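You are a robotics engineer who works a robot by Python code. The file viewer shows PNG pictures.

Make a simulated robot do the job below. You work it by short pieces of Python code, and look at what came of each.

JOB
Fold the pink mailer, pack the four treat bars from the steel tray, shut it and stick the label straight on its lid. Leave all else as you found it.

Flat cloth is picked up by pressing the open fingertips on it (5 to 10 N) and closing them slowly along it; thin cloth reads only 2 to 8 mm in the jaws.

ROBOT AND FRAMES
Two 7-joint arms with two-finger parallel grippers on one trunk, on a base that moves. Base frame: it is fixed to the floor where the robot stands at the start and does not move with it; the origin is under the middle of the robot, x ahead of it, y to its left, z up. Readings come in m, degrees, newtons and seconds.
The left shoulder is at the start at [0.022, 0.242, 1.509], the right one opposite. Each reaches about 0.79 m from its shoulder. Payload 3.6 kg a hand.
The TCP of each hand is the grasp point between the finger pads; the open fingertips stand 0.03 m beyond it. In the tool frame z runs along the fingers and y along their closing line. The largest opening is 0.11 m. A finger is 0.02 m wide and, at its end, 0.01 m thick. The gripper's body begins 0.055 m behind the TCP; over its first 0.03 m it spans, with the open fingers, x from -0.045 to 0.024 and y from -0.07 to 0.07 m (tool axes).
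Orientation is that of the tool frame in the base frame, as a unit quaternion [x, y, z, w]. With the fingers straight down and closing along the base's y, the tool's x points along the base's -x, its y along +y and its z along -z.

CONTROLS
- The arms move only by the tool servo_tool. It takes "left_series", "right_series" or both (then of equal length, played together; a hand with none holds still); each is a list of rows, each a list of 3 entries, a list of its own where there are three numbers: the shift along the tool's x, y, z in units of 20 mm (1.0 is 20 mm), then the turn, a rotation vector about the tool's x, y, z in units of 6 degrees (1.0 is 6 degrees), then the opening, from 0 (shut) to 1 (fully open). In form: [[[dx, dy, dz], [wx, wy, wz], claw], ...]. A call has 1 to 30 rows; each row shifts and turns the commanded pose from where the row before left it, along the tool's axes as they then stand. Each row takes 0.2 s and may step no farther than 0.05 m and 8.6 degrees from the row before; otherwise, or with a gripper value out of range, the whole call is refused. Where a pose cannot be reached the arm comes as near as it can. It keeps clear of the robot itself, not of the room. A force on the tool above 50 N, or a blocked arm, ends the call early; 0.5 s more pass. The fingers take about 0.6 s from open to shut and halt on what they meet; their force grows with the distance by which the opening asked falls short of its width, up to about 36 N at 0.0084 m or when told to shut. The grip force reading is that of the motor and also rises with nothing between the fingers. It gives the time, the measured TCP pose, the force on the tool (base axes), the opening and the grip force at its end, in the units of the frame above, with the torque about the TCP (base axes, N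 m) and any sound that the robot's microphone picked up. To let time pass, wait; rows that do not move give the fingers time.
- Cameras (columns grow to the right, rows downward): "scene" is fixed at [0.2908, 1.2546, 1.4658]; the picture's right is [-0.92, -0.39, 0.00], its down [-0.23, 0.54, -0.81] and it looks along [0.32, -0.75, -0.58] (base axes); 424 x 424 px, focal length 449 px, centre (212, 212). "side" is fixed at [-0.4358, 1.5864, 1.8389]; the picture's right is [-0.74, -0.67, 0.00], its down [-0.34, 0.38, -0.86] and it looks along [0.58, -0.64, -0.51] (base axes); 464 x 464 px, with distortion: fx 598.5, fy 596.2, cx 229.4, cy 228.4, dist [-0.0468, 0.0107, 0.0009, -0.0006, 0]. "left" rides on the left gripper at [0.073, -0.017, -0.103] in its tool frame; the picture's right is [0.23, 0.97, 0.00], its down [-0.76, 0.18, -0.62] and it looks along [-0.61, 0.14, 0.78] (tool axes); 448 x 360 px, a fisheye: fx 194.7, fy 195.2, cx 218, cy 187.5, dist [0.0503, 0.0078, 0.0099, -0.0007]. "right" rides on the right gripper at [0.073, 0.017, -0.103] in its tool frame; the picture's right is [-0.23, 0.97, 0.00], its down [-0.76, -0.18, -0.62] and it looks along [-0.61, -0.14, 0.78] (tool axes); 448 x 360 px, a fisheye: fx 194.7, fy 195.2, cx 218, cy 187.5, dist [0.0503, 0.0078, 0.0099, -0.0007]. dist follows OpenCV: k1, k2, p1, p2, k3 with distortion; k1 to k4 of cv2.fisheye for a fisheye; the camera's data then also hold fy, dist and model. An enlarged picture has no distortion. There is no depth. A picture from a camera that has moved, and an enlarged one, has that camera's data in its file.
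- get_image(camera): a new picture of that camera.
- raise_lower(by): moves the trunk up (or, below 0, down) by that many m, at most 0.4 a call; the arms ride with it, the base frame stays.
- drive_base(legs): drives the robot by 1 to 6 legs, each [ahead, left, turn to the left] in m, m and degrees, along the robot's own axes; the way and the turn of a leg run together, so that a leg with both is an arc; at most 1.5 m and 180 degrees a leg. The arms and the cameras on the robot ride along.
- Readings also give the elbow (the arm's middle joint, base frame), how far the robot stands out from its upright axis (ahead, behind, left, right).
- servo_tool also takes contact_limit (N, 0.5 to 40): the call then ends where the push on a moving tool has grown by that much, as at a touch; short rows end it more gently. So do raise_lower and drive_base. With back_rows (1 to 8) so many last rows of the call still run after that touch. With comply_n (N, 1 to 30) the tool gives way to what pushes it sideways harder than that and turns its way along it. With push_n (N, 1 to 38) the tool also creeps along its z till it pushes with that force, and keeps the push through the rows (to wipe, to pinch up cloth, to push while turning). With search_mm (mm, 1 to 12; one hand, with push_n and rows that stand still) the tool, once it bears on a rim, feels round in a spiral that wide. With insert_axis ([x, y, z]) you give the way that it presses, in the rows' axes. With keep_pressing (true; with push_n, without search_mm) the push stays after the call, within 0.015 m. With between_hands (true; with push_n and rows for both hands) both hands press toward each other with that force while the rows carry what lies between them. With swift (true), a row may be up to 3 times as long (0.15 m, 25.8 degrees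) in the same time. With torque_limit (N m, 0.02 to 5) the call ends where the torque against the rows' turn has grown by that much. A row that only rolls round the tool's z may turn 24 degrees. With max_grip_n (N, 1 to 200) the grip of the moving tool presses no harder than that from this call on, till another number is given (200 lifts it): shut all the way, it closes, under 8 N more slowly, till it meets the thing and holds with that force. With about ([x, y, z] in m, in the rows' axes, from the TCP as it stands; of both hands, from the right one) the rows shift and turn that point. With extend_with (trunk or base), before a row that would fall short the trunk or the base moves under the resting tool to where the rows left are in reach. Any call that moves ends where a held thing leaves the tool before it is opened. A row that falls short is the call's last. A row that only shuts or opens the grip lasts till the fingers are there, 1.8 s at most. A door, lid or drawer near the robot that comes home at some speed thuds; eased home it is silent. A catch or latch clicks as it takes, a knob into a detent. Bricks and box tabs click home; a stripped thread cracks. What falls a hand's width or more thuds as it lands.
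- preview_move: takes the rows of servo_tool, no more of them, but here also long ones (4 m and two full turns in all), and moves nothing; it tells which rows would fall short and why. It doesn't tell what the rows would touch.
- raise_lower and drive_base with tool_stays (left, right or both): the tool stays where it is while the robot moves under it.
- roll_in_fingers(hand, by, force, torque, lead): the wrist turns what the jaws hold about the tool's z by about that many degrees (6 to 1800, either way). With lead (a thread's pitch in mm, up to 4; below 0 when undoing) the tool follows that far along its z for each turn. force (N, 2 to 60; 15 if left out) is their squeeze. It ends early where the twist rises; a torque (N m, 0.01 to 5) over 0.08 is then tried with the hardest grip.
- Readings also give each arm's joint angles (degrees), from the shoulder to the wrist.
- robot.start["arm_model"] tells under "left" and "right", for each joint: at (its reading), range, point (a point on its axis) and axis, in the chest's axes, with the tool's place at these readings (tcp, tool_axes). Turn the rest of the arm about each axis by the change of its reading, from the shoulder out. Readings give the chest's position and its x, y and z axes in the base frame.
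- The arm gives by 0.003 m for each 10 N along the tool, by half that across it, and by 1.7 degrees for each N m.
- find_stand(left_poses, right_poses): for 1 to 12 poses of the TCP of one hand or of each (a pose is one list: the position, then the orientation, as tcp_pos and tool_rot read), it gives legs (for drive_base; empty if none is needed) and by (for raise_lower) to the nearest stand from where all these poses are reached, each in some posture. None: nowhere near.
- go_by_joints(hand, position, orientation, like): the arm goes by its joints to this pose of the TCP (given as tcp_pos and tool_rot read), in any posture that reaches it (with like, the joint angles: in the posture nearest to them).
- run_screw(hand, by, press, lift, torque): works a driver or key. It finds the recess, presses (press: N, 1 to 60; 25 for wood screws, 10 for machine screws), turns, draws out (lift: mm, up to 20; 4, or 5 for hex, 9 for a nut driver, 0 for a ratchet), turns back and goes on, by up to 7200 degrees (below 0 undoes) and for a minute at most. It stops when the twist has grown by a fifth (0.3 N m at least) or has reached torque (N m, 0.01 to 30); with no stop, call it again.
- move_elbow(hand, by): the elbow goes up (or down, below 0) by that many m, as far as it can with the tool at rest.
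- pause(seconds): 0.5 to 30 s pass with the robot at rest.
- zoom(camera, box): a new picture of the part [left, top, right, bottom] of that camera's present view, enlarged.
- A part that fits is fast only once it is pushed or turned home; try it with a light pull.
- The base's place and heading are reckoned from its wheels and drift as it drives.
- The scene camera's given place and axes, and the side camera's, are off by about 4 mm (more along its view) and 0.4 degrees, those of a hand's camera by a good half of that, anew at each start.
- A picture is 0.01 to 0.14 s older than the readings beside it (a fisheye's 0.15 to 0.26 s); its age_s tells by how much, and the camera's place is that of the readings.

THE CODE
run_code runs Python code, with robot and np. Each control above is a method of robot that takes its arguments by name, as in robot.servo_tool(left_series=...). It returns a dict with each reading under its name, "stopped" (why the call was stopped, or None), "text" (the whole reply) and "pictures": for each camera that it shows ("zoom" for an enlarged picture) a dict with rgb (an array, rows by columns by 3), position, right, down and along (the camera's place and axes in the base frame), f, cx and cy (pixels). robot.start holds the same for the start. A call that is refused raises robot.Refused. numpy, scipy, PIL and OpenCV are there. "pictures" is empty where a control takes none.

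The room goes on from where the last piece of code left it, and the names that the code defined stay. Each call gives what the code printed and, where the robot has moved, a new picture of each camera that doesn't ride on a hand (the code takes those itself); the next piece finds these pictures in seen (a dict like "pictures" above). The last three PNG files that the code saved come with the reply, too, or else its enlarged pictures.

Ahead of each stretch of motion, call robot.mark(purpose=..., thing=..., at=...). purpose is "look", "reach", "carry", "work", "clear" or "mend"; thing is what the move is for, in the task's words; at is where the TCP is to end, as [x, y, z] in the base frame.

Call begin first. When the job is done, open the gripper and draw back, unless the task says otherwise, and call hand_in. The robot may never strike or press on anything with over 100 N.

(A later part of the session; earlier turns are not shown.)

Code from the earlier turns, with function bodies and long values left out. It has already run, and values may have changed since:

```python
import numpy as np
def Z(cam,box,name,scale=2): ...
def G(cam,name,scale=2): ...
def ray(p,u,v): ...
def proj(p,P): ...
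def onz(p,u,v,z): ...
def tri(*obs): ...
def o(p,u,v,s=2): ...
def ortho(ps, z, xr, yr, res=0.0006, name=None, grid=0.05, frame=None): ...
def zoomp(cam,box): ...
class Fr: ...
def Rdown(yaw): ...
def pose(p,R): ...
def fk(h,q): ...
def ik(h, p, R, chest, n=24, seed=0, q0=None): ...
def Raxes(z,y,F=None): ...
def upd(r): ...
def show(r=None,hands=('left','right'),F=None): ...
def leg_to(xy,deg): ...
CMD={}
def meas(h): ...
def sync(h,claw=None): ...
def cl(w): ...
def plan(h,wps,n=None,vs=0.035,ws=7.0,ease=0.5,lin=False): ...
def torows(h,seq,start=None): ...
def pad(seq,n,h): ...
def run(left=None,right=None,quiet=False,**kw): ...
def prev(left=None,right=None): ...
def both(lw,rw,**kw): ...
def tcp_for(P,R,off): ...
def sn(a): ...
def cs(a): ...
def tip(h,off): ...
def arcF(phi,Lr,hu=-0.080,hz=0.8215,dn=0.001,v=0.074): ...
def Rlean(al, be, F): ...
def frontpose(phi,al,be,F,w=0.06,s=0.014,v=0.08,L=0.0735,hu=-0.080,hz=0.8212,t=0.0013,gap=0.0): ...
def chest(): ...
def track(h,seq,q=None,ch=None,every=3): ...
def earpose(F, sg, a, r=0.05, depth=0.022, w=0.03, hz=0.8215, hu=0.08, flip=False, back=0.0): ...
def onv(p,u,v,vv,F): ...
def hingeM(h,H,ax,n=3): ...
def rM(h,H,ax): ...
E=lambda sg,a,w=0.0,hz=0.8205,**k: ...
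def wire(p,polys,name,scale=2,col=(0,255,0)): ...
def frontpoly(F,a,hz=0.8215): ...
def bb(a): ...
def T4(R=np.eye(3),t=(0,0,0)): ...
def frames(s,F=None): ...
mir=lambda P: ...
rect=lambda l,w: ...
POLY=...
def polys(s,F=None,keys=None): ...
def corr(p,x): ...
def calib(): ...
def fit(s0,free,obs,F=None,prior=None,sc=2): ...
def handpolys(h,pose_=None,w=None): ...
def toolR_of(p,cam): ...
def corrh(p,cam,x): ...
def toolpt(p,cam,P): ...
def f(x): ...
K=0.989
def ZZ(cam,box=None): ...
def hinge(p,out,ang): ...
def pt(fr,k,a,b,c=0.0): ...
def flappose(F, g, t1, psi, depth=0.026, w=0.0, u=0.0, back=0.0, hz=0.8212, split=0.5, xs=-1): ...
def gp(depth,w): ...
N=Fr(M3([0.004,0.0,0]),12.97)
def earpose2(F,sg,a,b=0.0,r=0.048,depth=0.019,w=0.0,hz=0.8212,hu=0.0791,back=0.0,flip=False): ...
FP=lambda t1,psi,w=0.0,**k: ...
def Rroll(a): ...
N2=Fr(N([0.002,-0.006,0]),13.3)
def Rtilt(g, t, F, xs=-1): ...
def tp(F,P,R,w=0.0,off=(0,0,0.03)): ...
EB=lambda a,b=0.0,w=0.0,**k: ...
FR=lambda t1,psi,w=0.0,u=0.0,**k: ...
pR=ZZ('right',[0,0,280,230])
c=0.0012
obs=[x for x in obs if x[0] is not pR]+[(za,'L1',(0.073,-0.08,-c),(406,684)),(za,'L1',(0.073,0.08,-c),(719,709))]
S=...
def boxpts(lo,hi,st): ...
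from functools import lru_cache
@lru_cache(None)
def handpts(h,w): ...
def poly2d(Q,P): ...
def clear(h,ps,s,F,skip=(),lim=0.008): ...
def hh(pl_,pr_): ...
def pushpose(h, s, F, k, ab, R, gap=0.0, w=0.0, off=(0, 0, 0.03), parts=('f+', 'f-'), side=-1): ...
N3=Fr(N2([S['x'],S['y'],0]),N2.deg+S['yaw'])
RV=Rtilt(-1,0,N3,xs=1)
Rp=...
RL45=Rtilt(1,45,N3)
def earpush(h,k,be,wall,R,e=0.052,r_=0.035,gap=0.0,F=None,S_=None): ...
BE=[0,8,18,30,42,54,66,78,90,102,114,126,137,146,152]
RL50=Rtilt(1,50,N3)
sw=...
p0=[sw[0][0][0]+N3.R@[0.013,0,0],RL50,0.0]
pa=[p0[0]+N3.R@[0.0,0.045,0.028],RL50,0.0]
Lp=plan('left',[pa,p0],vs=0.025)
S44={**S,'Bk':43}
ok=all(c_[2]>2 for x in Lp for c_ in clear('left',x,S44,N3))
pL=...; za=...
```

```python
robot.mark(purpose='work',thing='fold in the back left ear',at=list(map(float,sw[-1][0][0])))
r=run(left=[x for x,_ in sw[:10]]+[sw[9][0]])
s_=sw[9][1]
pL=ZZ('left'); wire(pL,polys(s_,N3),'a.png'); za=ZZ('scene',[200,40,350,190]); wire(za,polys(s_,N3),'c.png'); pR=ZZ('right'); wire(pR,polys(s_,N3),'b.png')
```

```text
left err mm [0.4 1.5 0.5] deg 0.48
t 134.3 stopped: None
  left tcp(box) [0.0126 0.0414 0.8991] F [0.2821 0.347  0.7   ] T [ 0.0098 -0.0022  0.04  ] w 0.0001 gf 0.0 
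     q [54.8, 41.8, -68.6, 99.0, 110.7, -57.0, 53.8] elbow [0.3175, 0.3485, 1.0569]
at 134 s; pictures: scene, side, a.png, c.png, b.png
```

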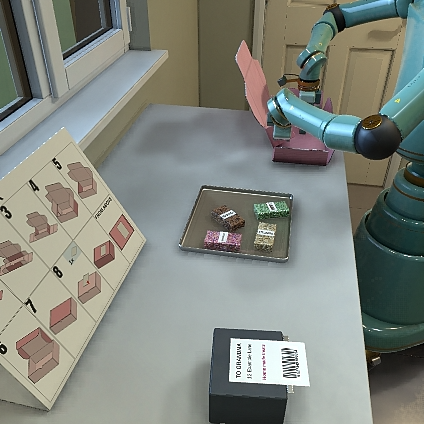

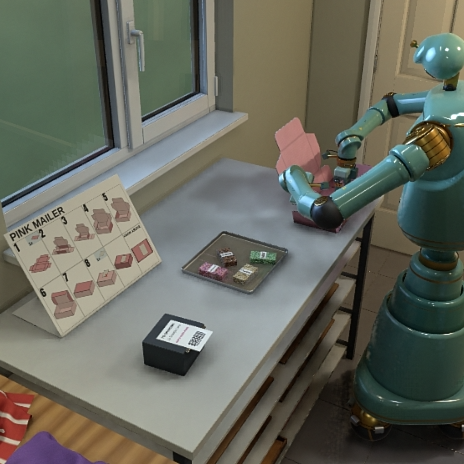

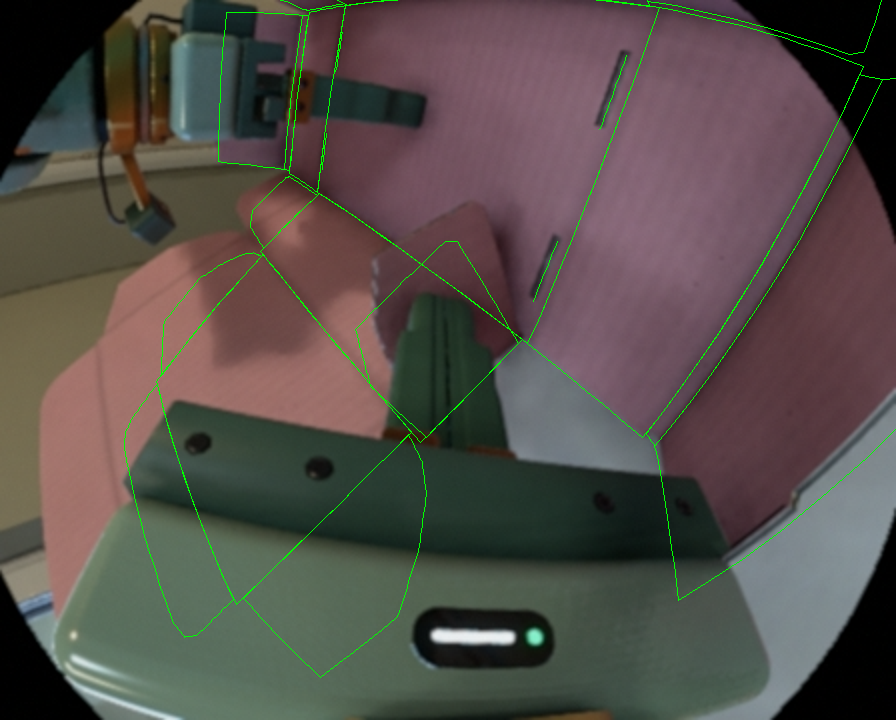

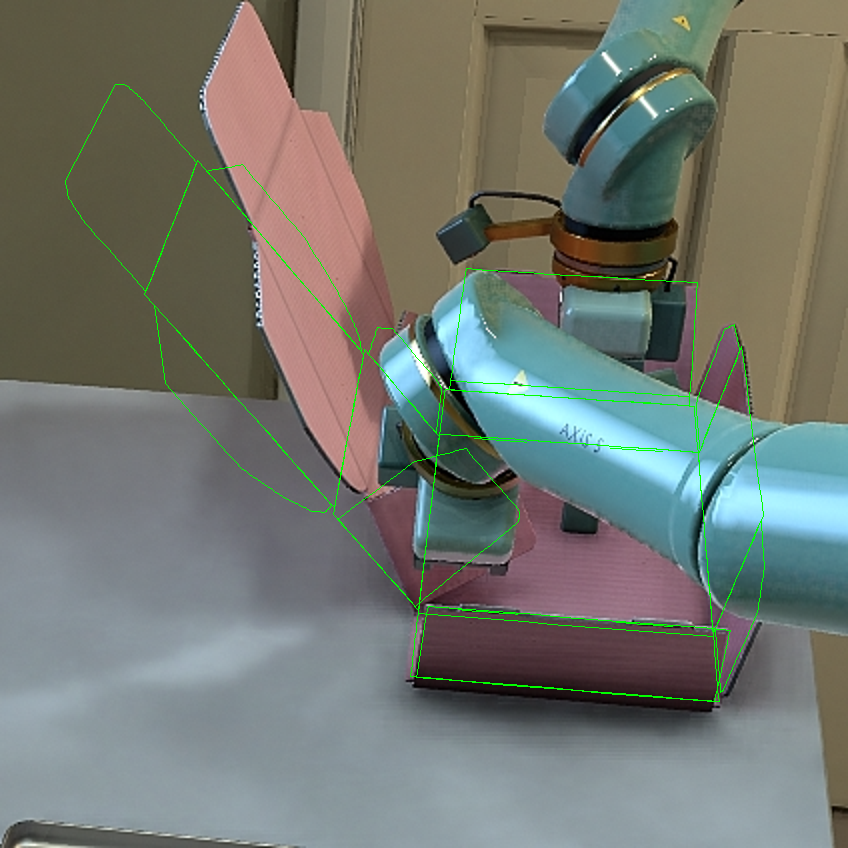

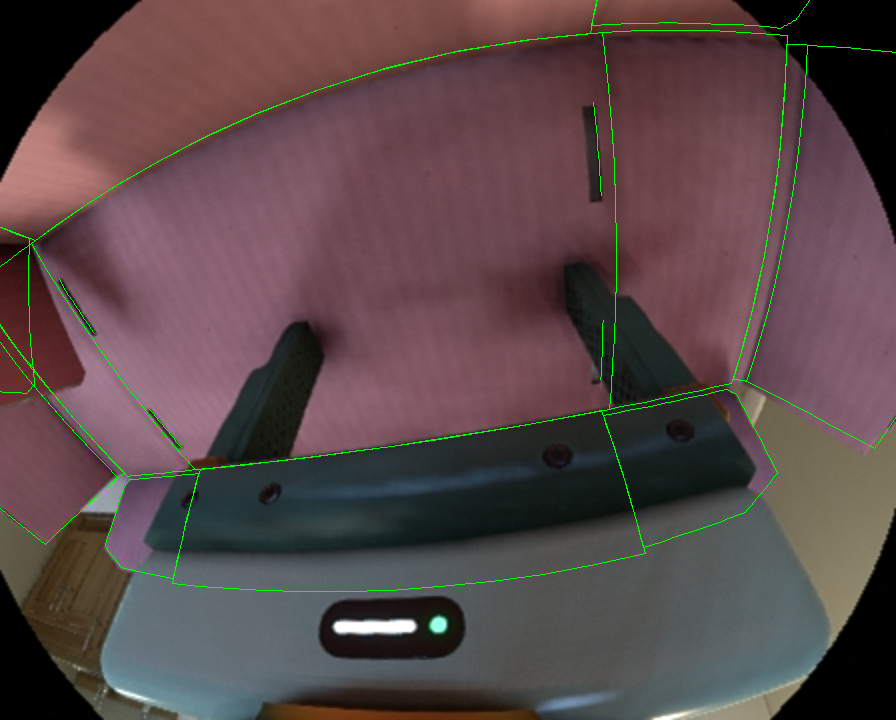

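```python
sw2=[earpush('left','eBL',b,wl_,RL50,e=e_,r_=r_) for b,wl_,e_,r_ in ((114,65,0.046,0.040),(125,63,0.05,0.037),(136,60,0.053,0.034),(146,57,0.055,0.032),(153,55,0.055,0.031))]
for x,s_ in sw2: print('sw',s_['eBL'],N3.inv(x[0]+x[1].apply([0,0,.03])),clear('left',x,s_,N3,skip=('eBL',)))
r=run(left=[x for x,_ in sw2]+[sw2[-1][0]]*2,contact_limit=7)
s_=sw2[-1][1]
pL=ZZ('left',[110,40,330,260]); wire(pL,polys(s_,N3,['eBL','Bk','base']),'a.png'); za=ZZ('scene',[200,20,370,190]); wire(za,polys(s_,N3),'c.png'); pR=ZZ('right',[0,80,140,220]); wire(pR,polys(s_,N3,['eBL']),'b.png')
```

```text
sw 114 [0.0547 0.1088 0.8763] []
sw 125 [0.0547 0.0982 0.8748] []
sw 136 [0.0587 0.0873 0.8719] []
sw 146 [0.0651 0.0782 0.8682] []
sw 153 [0.0695 0.0745 0.8654] []
   left err mm [-0.  -1.7  3.4] deg 0.22
t 137.4 stopped: None
  left tcp(box) [ 0.0243 -0.0021  0.8881] F [-0.1086 -0.4881  0.7   ] T [-0.039   0.0087  0.04  ] w 0.0001 gf 0.0 
     q [55.6, 34.0, -70.1, 93.0, 107.0, -55.9, 55.3] elbow [0.3429, 0.3156, 1.0448]
at 137 s; pictures: scene, side, a.png, c.png, b.png
```

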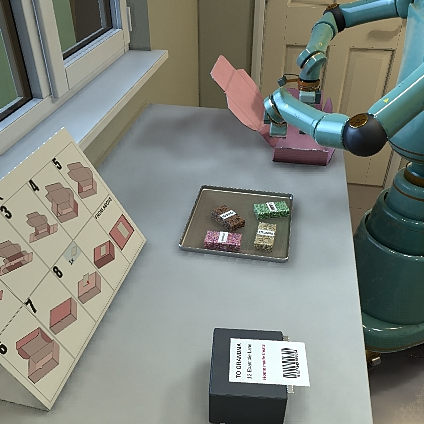

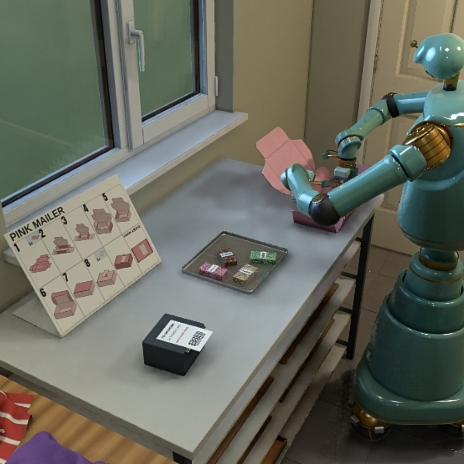

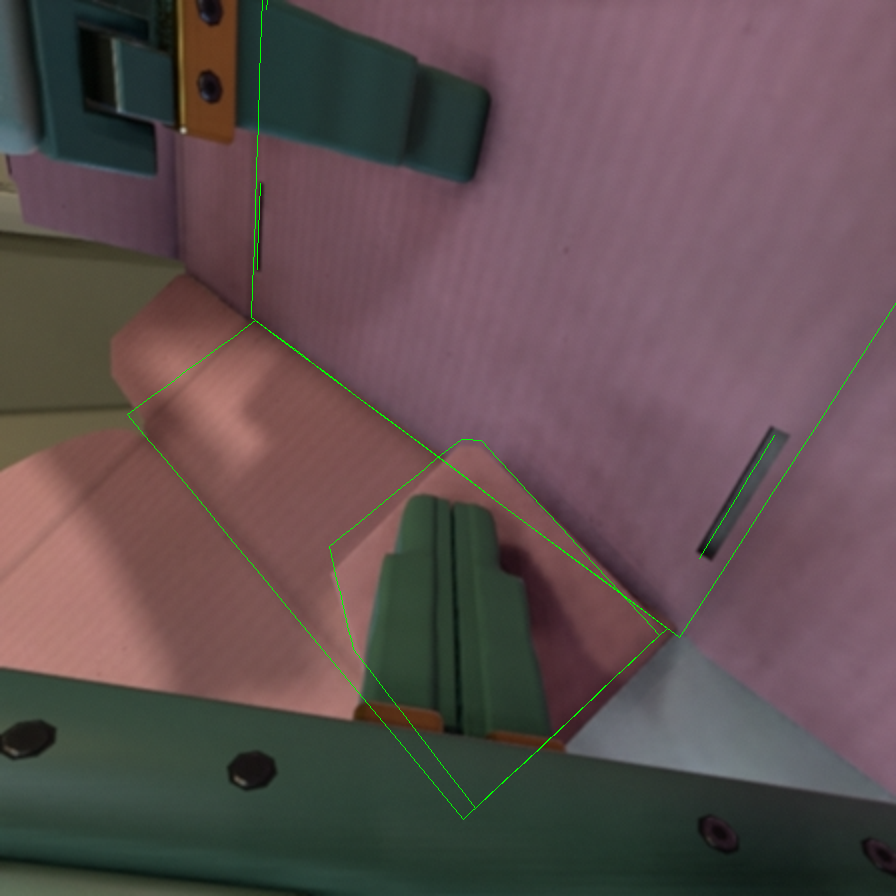

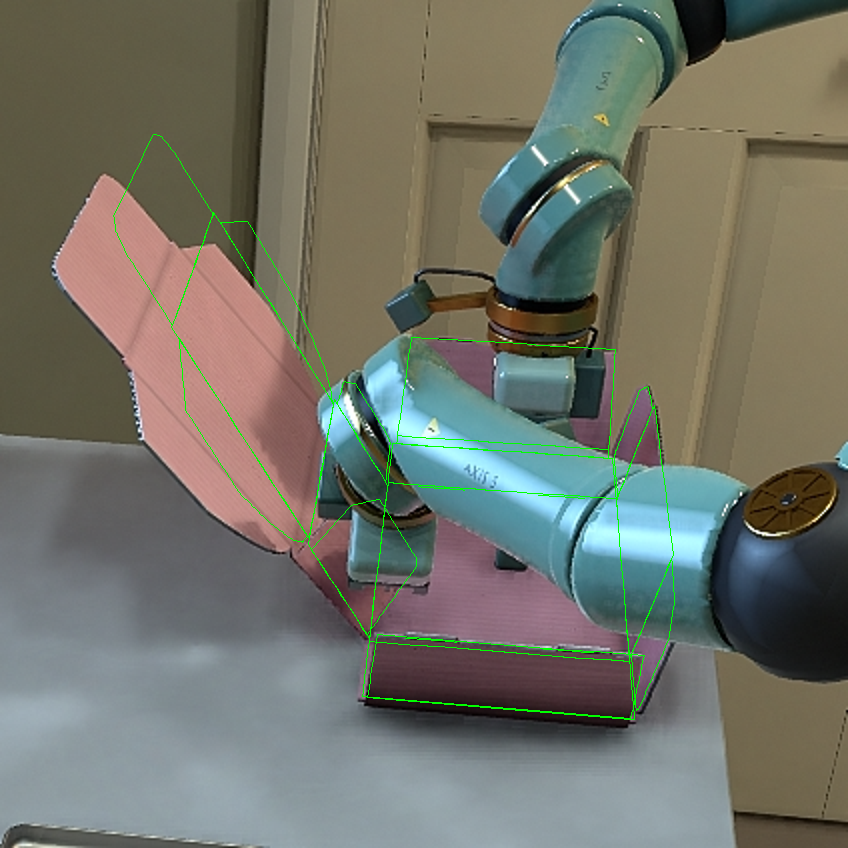

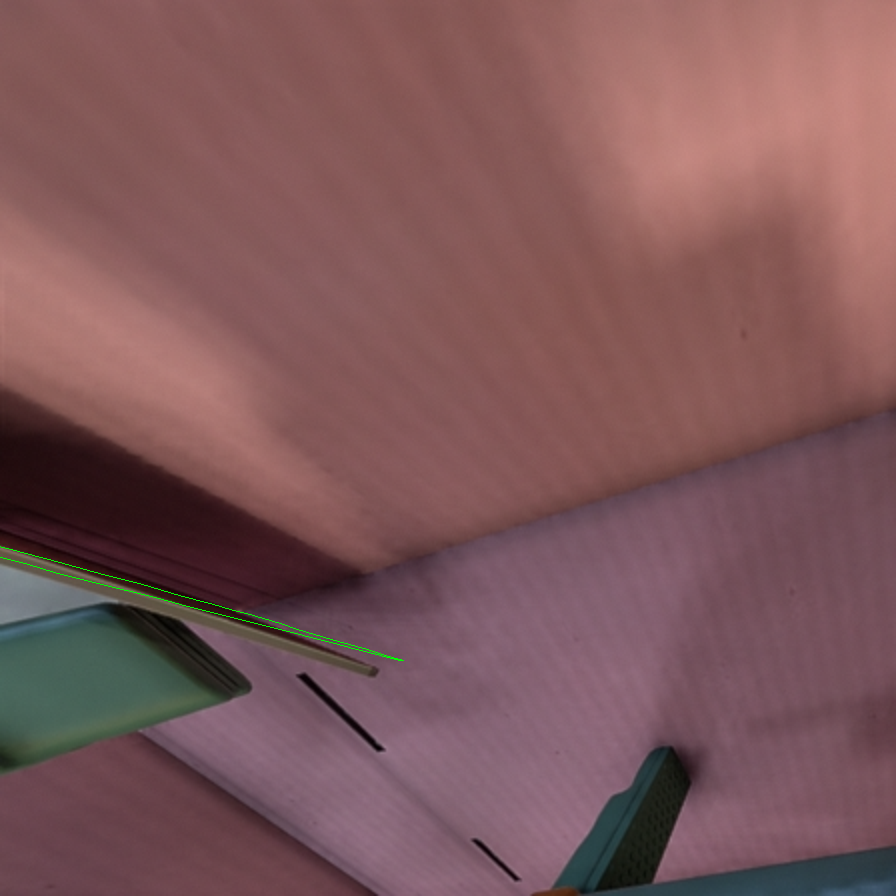

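```python
sw3=[earpush('left','eBL',b,wl_,RL50,e=0.056,r_=0.032) for b,wl_ in ((154,47),(161,46),(167,45))]
for x,s_ in sw3: print('sw',s_['eBL'],N3.inv(x[0]+x[1].apply([0,0,.03])),clear('left',x,s_,N3,skip=('eBL',)))
r=run(left=[x for x,_ in sw3]+[sw3[-1][0]]*2,contact_limit=5)
s_=sw3[-1][1]
pR=ZZ('right',[0,80,140,220]); wire(pR,polys(s_,N3,['eBL']),'b.png')
# way back: ease the ear open, then lift over the flap toward the front ear
back=[earpush('left','eBL',b,47,RL50,e=0.058,r_=0.035)[0] for b in (158,143,126,108,92,78)]
S['eBL']=75
RL25=Rtilt(1,25,N3)
f0,_=earpush('left','eFL',0,78,RL25,e=0.055,r_=0.038,gap=0.008)
c=CMD['left']; CMD['left']=back[-1]
Lp=back+plan('left',[tp(N3,[0.02,0.175,0.905],Rtilt(1,42,N3)),tp(N3,[-0.085,0.178,0.912],RL25),[f0[0]+N3.R@[-0.004,0.008,0.025],RL25,0],f0],vs=0.03); CMD['left']=c
for x in Lp[5:]: print('L',N3.inv(x[0]+x[1].apply([0,0,.03])),clear('left',x,S,N3))
FE=[0,8,18,30,42,54,66,78,90,102,114,126,137,147,156,163,167]
swF=[earpush('left','eFL',b,np.interp(b,[0,18,60,100,167],[78,82,82,78,73]),Rtilt(1,np.interp(b,[0,90,167],[25,20,10]),N3),e=0.056,r_=np.interp(b,[0,90,167],[0.038,0.04,0.04])) for b in FE]
for x,s_ in swF: print('sw',s_['eFL'],N3.inv(x[0]+x[1].apply([0,0,.03])),clear('left',x,s_,N3,skip=('eFL',)),hh(x,CMD['right']))
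prev(Lp+[x for x,_ in swF])
```

```text
sw 154 [0.0766 0.0731 0.8669] []
sw 161 [0.0807 0.0699 0.8638] []
sw 167 [0.0845 0.0674 0.8607] []
   left err mm [1.4 1.  2.5] deg 0.24
t 138.8 stopped: None
  left tcp(box) [ 0.0408 -0.0062  0.8825] F [-1.1934 -0.7588 -0.5   ] T [-0.0347  0.0282 -0.04  ] w 0.0001 gf 0.1 
     q [56.3, 31.0, -69.6, 87.6, 109.0, -57.2, 52.6] elbow [0.3534, 0.3058, 1.0437]
L [0.0632 0.1405 0.8835] [('f+', 'eBL', 3.9), ('f-', 'eBL', 0.0)]
L [0.0543 0.1508 0.8898] [('f-', 'eBL', 4.9)]
L [0.0414 0.1631 0.8976] []
L [0.0241 0.1735 0.9042] []
L [0.0013 0.1785 0.9075] []
L [-0.0265  0.1788  0.9102] []
L [-0.0552  0.1772  0.9119] []
L [-0.08    0.1774  0.9122] []
L [-0.101   0.1801  0.9035] []
L [-0.1149  0.1816  0.8826] []
L [-0.1154  0.1781  0.8661] []
L [-0.1118  0.1731  0.8528] [('f-', 'eFL', 7.7)]
sw 0 [-0.1035  0.1741  0.8545] [] 0.156
sw 8 [-0.0943  0.1758  0.8569] [] 0.155
sw 18 [-0.0821  0.1762  0.8592] [] 0.152
sw 30 [-0.0703  0.1744  0.8612] [] 0.147
sw 42 [-0.0589  0.17    0.863 ] [] 0.141
sw 54 [-0.0488  0.1632  0.8647] [] 0.133
sw 66 [-0.0405  0.154   0.8666] [] 0.123
sw 78 [-0.035   0.1424  0.8688] [] 0.11
sw 90 [-0.0323  0.1293  0.8707] [] 0.096
sw 102 [-0.032   0.1193  0.8719] [] 0.084
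sw 114 [-0.0334  0.1086  0.8725] [] 0.07
sw 126 [-0.037   0.0977  0.8725] [] 0.057
sw 137 [-0.0425  0.088   0.8719] [] 0.045
sw 147 [-0.0492  0.0799  0.8706] [] 0.034
sw 156 [-0.0567  0.0736  0.869 ] [] 0.026
sw 163 [-0.0633  0.0694  0.8673] [] 0.021
sw 167 [-0.0674  0.0675  0.8663] [] 0.02
preview left 34 every row is in reach
at 139 s; pictures: scene, side, b.png
```

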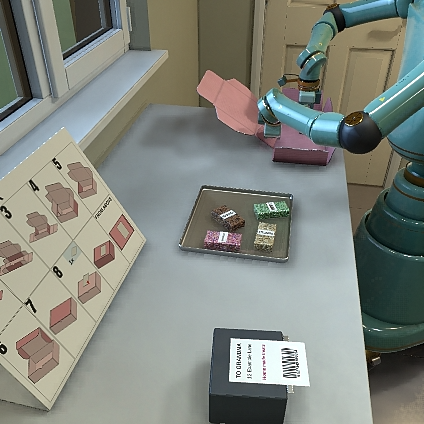

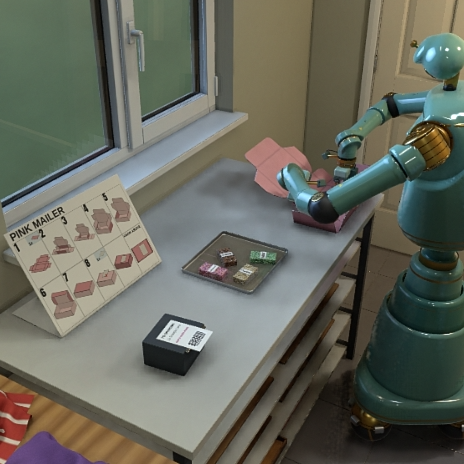

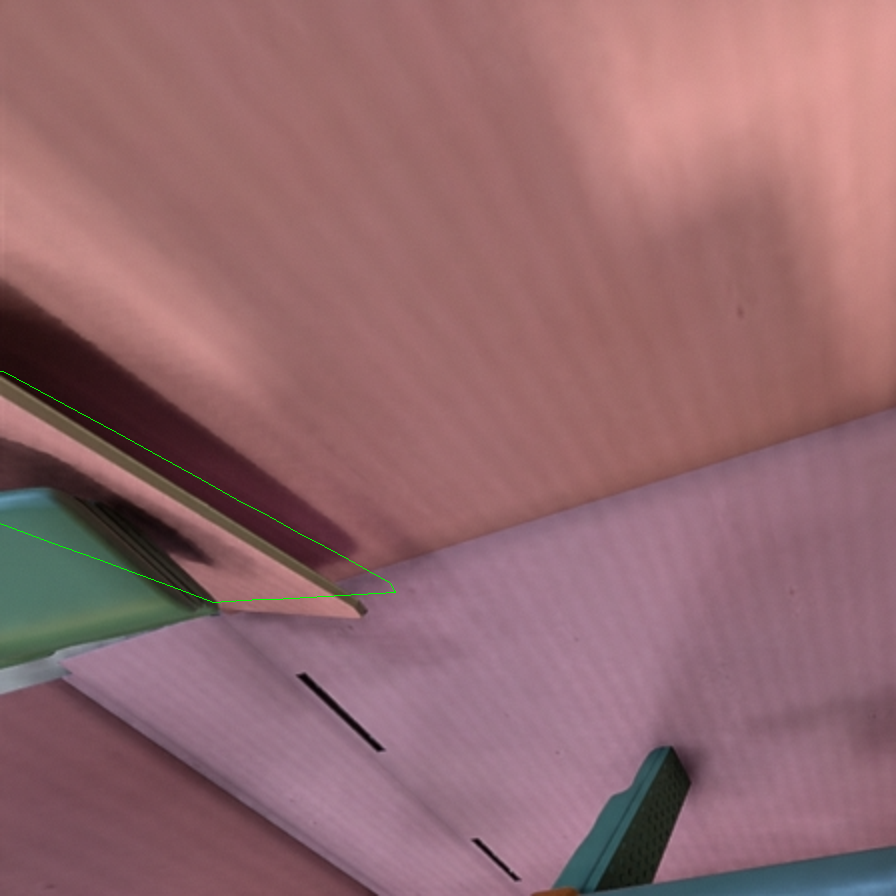

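```python
import time
show(F=N3)
for x in Lp: print(N3.inv(x[0]+x[1].apply([0,0,.03])).round(3), (x[1].as_matrix()[:,2]@N3.R).round(2), round(x[2],2))
for x,s in swF: print(N3.inv(x[0]+x[1].apply([0,0,.03])).round(3), (x[1].as_matrix()[:,2]@N3.R).round(2), round(s['eFL']),round(s['F']))
Snow={**S,'eBL':160,'Bk':34}
def boxaround(cam,P,half):
    p=ZZ(cam); uv=proj(p,P)[0]; 
    return [int(uv[0]-half),int(uv[1]-half),int(uv[0]+half),int(uv[1]+half)]
p1=ZZ('scene',boxaround('scene',N3([0.03,0.0,0.86]),85)); wire(p1,polys(Snow,N3),'a.png')
p2=ZZ('side',boxaround('side',N3([0.03,0.0,0.86]),75)); wire(p2,polys(Snow,N3),'b.png')
p3=ZZ('right'); wire(p3,polys(Snow,N3),'c.png')
```

```text
t 138.8 stopped: None
  left tcp(box) [0.0859 0.0913 0.8825] F [-1.2117 -0.7293 -0.5   ] T [-0.034   0.0291 -0.04  ] w 0.0001 gf 0.1 
     q [56.3, 31.0, -69.6, 87.6, 109.0, -57.2, 52.6] elbow [0.3534, 0.3058, 1.0437]
  right tcp(box) [-0.0091 -0.0486  0.8539] F [ 0.2934 -1.7216 10.6   ] T [0.0727 0.0438 0.02  ] w 0.0999 gf 0.0 
     q [75.4, 33.4, -97.8, 110.4, -142.6, 93.8, 51.3] elbow [0.5559, -0.4364, 1.111]
[0.08  0.069 0.868] [-0.   -0.77 -0.64] 0.0
[0.073 0.077 0.874] [-0.   -0.77 -0.64] 0.0
[0.066 0.091 0.881] [-0.   -0.77 -0.64] 0.0
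[0.061 0.109 0.885] [-0.   -0.77 -0.64] 0.0
[0.061 0.124 0.886] [-0.   -0.77 -0.64] 0.0
[0.063 0.14  0.883] [-0.   -0.77 -0.64] 0.0
[0.054 0.151 0.89 ] [-0.   -0.75 -0.67] 0.0
[0.041 0.163 0.898] [-0.   -0.72 -0.7 ] 0.0
[0.024 0.174 0.904] [-0.   -0.68 -0.74] 0.0
[0.001 0.179 0.907] [-0.   -0.63 -0.78] 0.0
[-0.027  0.179  0.91 ] [-0.   -0.57 -0.82] 0.0
[-0.055  0.177  0.912] [ 0.   -0.5  -0.86] 0.0
[-0.08   0.177  0.912] [ 0.   -0.44 -0.9 ] 0.0
[-0.101  0.18   0.904] [ 0.   -0.42 -0.91] 0.0
[-0.115  0.182  0.883] [ 0.   -0.42 -0.91] 0.0
[-0.115  0.178  0.866] [ 0.   -0.42 -0.91] 0.0
[-0.112  0.173  0.853] [ 0.   -0.42 -0.91] 0.0
[-0.103  0.174  0.855] [ 0.   -0.42 -0.91] 0 78
[-0.094  0.176  0.857] [-0.   -0.42 -0.91] 8 80
[-0.082  0.176  0.859] [-0.   -0.41 -0.91] 18 82
[-0.07   0.174  0.861] [ 0.   -0.4  -0.92] 30 82
[-0.059  0.17   0.863] [ 0.   -0.39 -0.92] 42 82
[-0.049  0.163  0.865] [ 0.   -0.37 -0.93] 54 82
[-0.041  0.154  0.867] [ 0.   -0.36 -0.93] 66 81
[-0.035  0.142  0.869] [-0.   -0.35 -0.94] 78 80
[-0.032  0.129  0.871] [-0.   -0.34 -0.94] 90 79
[-0.032  0.119  0.872] [-0.   -0.32 -0.95] 102 78
[-0.033  0.109  0.873] [-0.   -0.29 -0.96] 114 77
[-0.037  0.098  0.873] [ 0.   -0.26 -0.96] 126 76
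[-0.042  0.088  0.872] [-0.   -0.24 -0.97] 137 75
[-0.049  0.08   0.871] [ 0.   -0.22 -0.98] 147 74
[-0.057  0.074  0.869] [-0.   -0.2  -0.98] 156 74
[-0.063  0.069  0.867] [ 0.   -0.18 -0.98] 163 73
[-0.067  0.067  0.866] [-0.   -0.17 -0.98] 167 73
at 139 s; pictures: a.png, b.png, c.png
```

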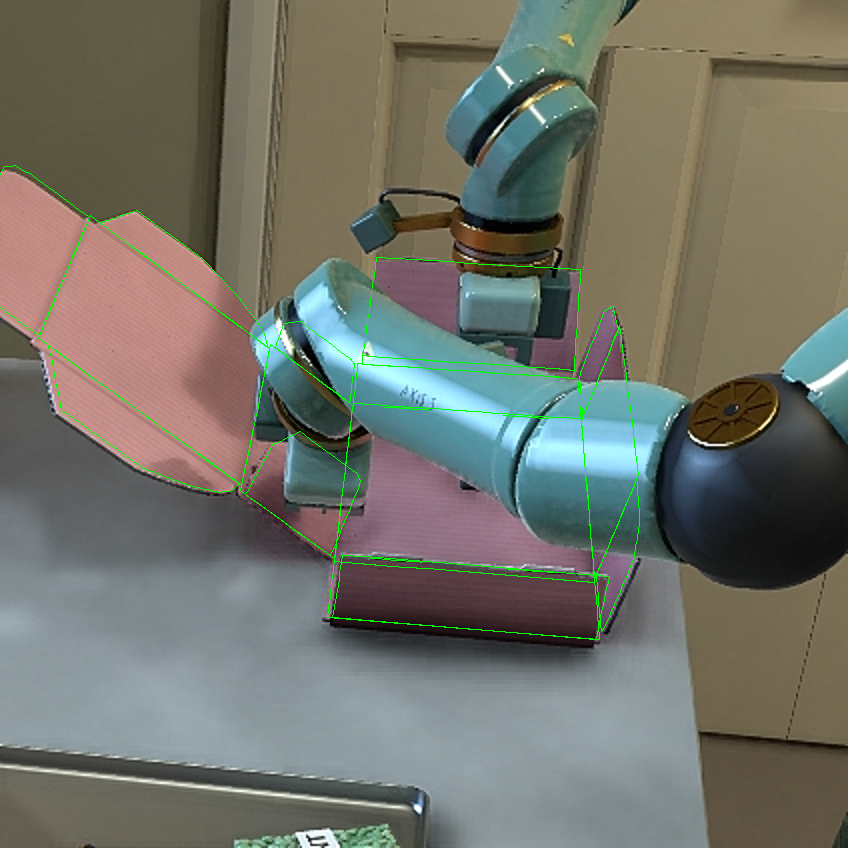

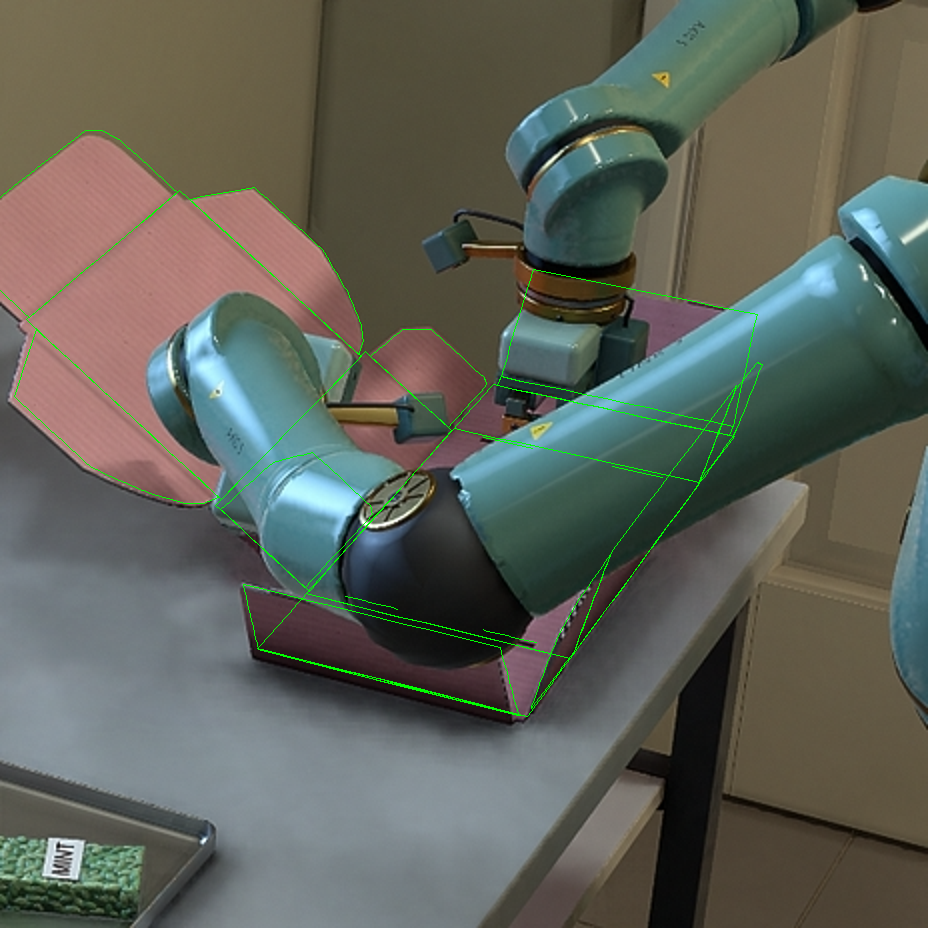

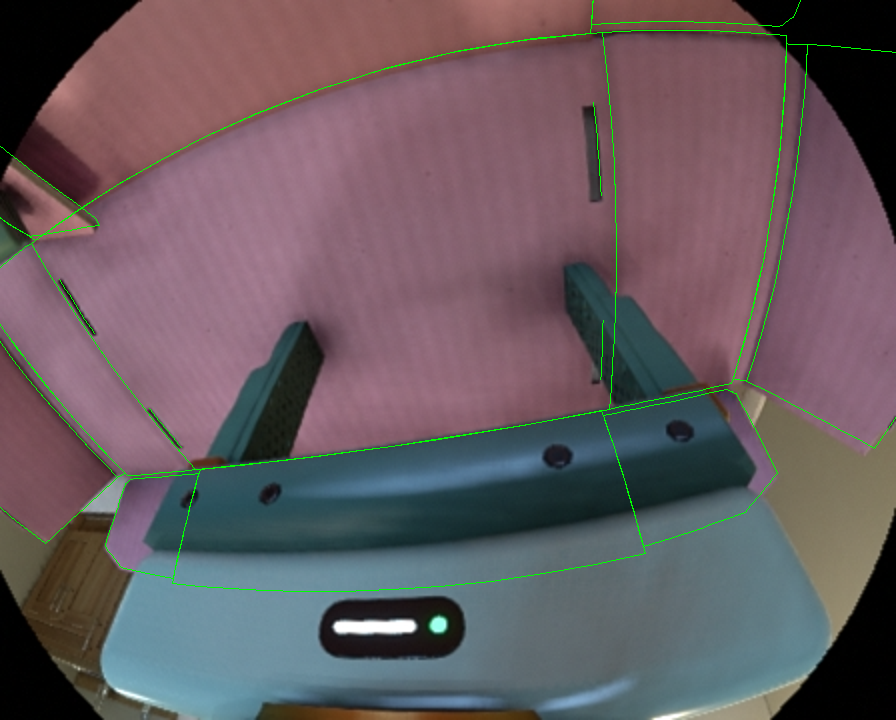

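```python
robot.mark(purpose='reach',thing='front-left ear of the pink mailer',at=[float(x) for x in Lp[-1][0]])
r=run(left=Lp)
p1=ZZ('scene',boxaround('scene',N3([0.03,0.0,0.86]),85)); wire(p1,polys(S,N3),'a.png')
p2=ZZ('side',boxaround('side',N3([0.03,0.0,0.86]),75)); wire(p2,polys(S,N3),'b.png')
p3=ZZ('right'); wire(p3,polys(S,N3),'c.png')
show(F=N3)
```

```text
left err mm [ 0.6 -0.4  0.8] deg 0.09
t 142.6 stopped: None
  left tcp(box) [-0.1584  0.083   0.8808] F [-0.0107  0.4122 -0.1   ] T [-0.0369  0.0185 -0.01  ] w 0.0001 gf 0.1 
     q [54.0, 53.5, -83.2, 136.2, 76.8, -75.3, 103.2] elbow [0.268, 0.3837, 1.0769]
t 142.6 stopped: None
  left tcp(box) [-0.1111  0.1853  0.8808] F [-0.0006  0.4123 -0.1   ] T [-0.0364  0.0194 -0.01  ] w 0.0001 gf 0.1 
     q [54.0, 53.5, -83.2, 136.2, 76.8, -75.3, 103.2] elbow [0.268, 0.3837, 1.0769]
  right tcp(box) [-0.0091 -0.0486  0.8539] F [ 0.1729 -2.2068 10.9   ] T [0.0654 0.0559 0.04  ] w 0.0999 gf 0.0 
     q [75.4, 33.4, -97.8, 110.4, -142.7, 93.9, 51.3] elbow [0.5559, -0.4364, 1.111]
at 143 s; pictures: scene, side, a.png, b.png, c.png
```

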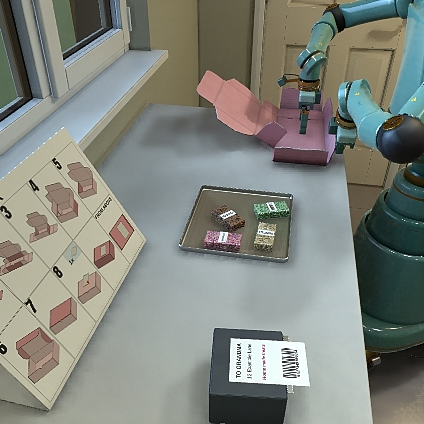

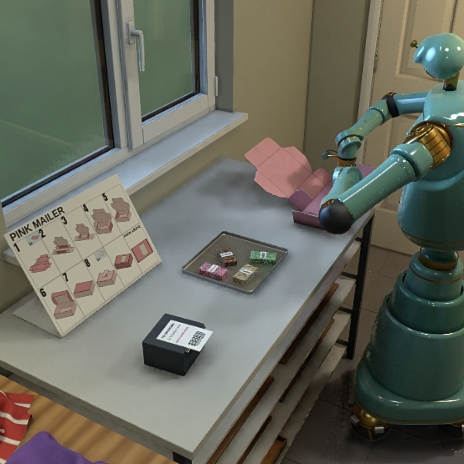

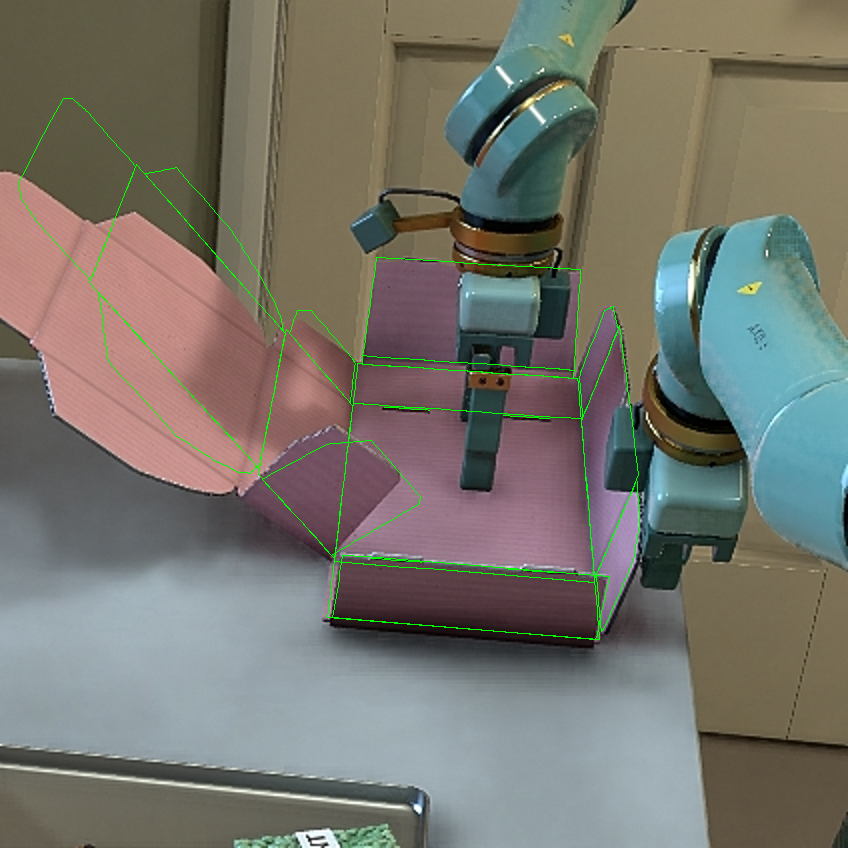

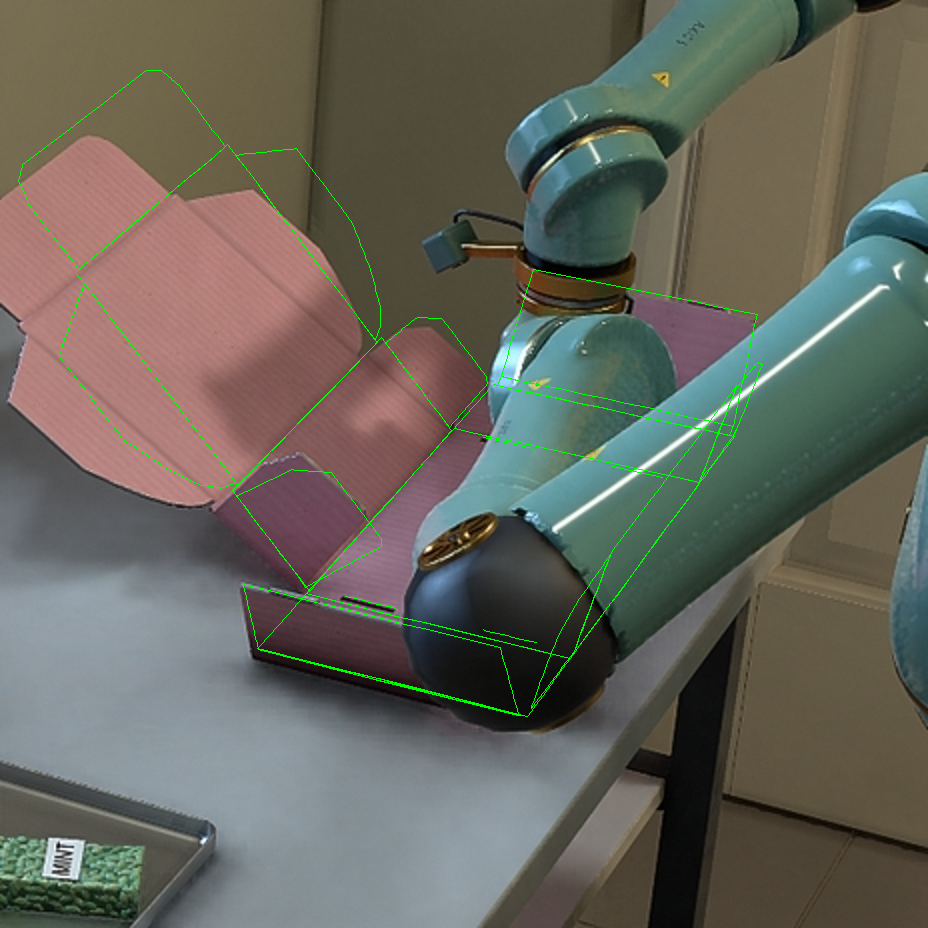

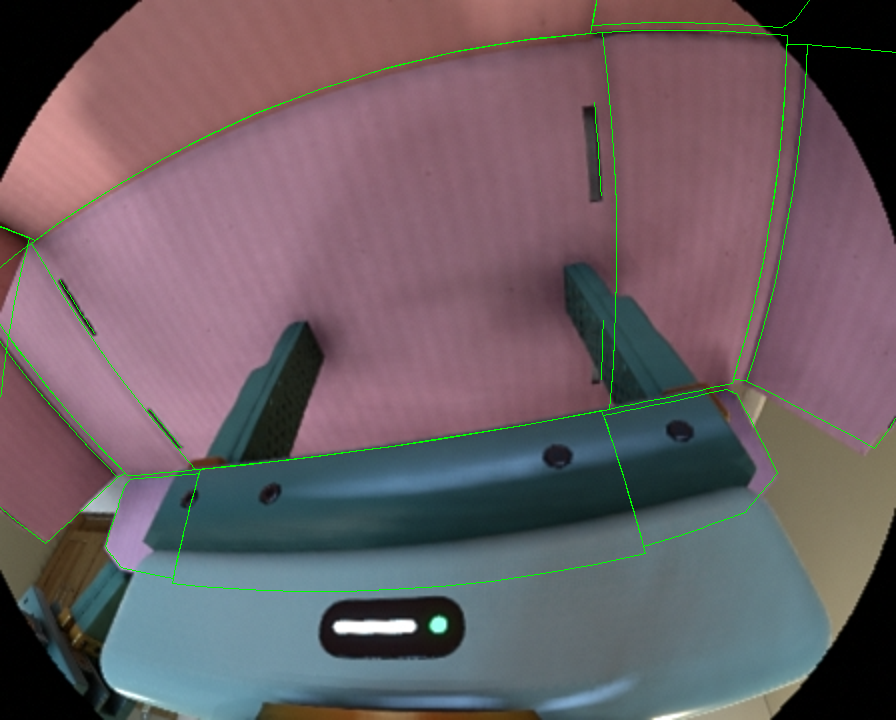

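```python
S['Bk']=34
s=fit(S,['Bk','eBL'],[(p1,'eBL',(0.051,-0.067),(296,432)),(p1,'eBL',(0.076,-0.054),(335,425)),(p1,'eBL',(0.074,-0.005),(400,478)),(p2,'eBL',(0.076,-0.054),(303,453)),(p2,'eBL',(0.051,-0.067),(266,459)),(p2,'eBL',(0.074,-0.005),(369,511)),(p1,'lid',(0.156,-0.112),(93,222)),(p2,'lid',(0.156,-0.112),(177,194))],F=N3)
S['eBL']=s['eBL']; S['Bk']=s['Bk']
robot.mark(purpose='work',thing='front-left ear of the pink mailer',at=[float(x) for x in swF[-1][0][0]])
seq=[x for x,_ in swF]
r=run(left=seq[:12]); 
if not r['stopped']: r=run(left=seq[12:],contact_limit=6)
St={**swF[-1][1],'Bk':S['Bk'],'eBL':S['eBL']}
p1=ZZ('scene',boxaround('scene',N3([0.03,0.0,0.86]),85)); wire(p1,polys(St,N3),'a.png')
p2=ZZ('left'); wire(p2,polys(St,N3),'b.png')
show(F=N3)
```

```text
{'Bk': 32.8, 'eBL': 83.2}
res mm [6.3 2.2 2.7 1.5 2.4 0.7 5.  1.2]
   left err mm [ 1.6 -0.  -0.1] deg 0.13
t 145.4 stopped: None
  left tcp(box) [-0.0808  0.0051  0.9014] F [0.3908 0.835  0.1   ] T [-0.0173  0.0141  0.01  ] w 0.0001 gf 0.0 
     q [69.7, 30.3, -86.5, 118.0, 92.1, -91.1, 114.9] elbow [0.3862, 0.3058, 1.0901]
   left err mm [2.5 0.6 0.3] deg 0.23
t 147.6 stopped: None
  left tcp(box) [-0.1094 -0.0279  0.8961] F [-0.0973  0.9437  0.3   ] T [-0.0098  0.0022 -0.02  ] w 0.0001 gf 0.0 
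     q [72.2, 21.0, -91.8, 117.0, 92.6, -97.1, 127.0] elbow [0.4177, 0.2641, 1.0893]
t 147.6 stopped: None
  left tcp(box) [-0.0648  0.0732  0.8961] F [-0.0741  0.9458  0.3   ] T [-0.0097  0.0024 -0.02  ] w 0.0001 gf 0.0 
     q [72.2, 21.0, -91.8, 117.0, 92.6, -97.1, 127.0] elbow [0.4177, 0.2641, 1.0893]
  right tcp(box) [-0.009  -0.0482  0.8539] F [ 0.4382 -1.1393 11.1   ] T [ 0.0969  0.0996 -0.07  ] w 0.1 gf 0.0 
     q [75.4, 33.3, -97.7, 110.3, -142.7, 93.9, 51.4] elbow [0.5559, -0.4364, 1.111]
at 148 s; pictures: scene, side, a.png, b.png
```

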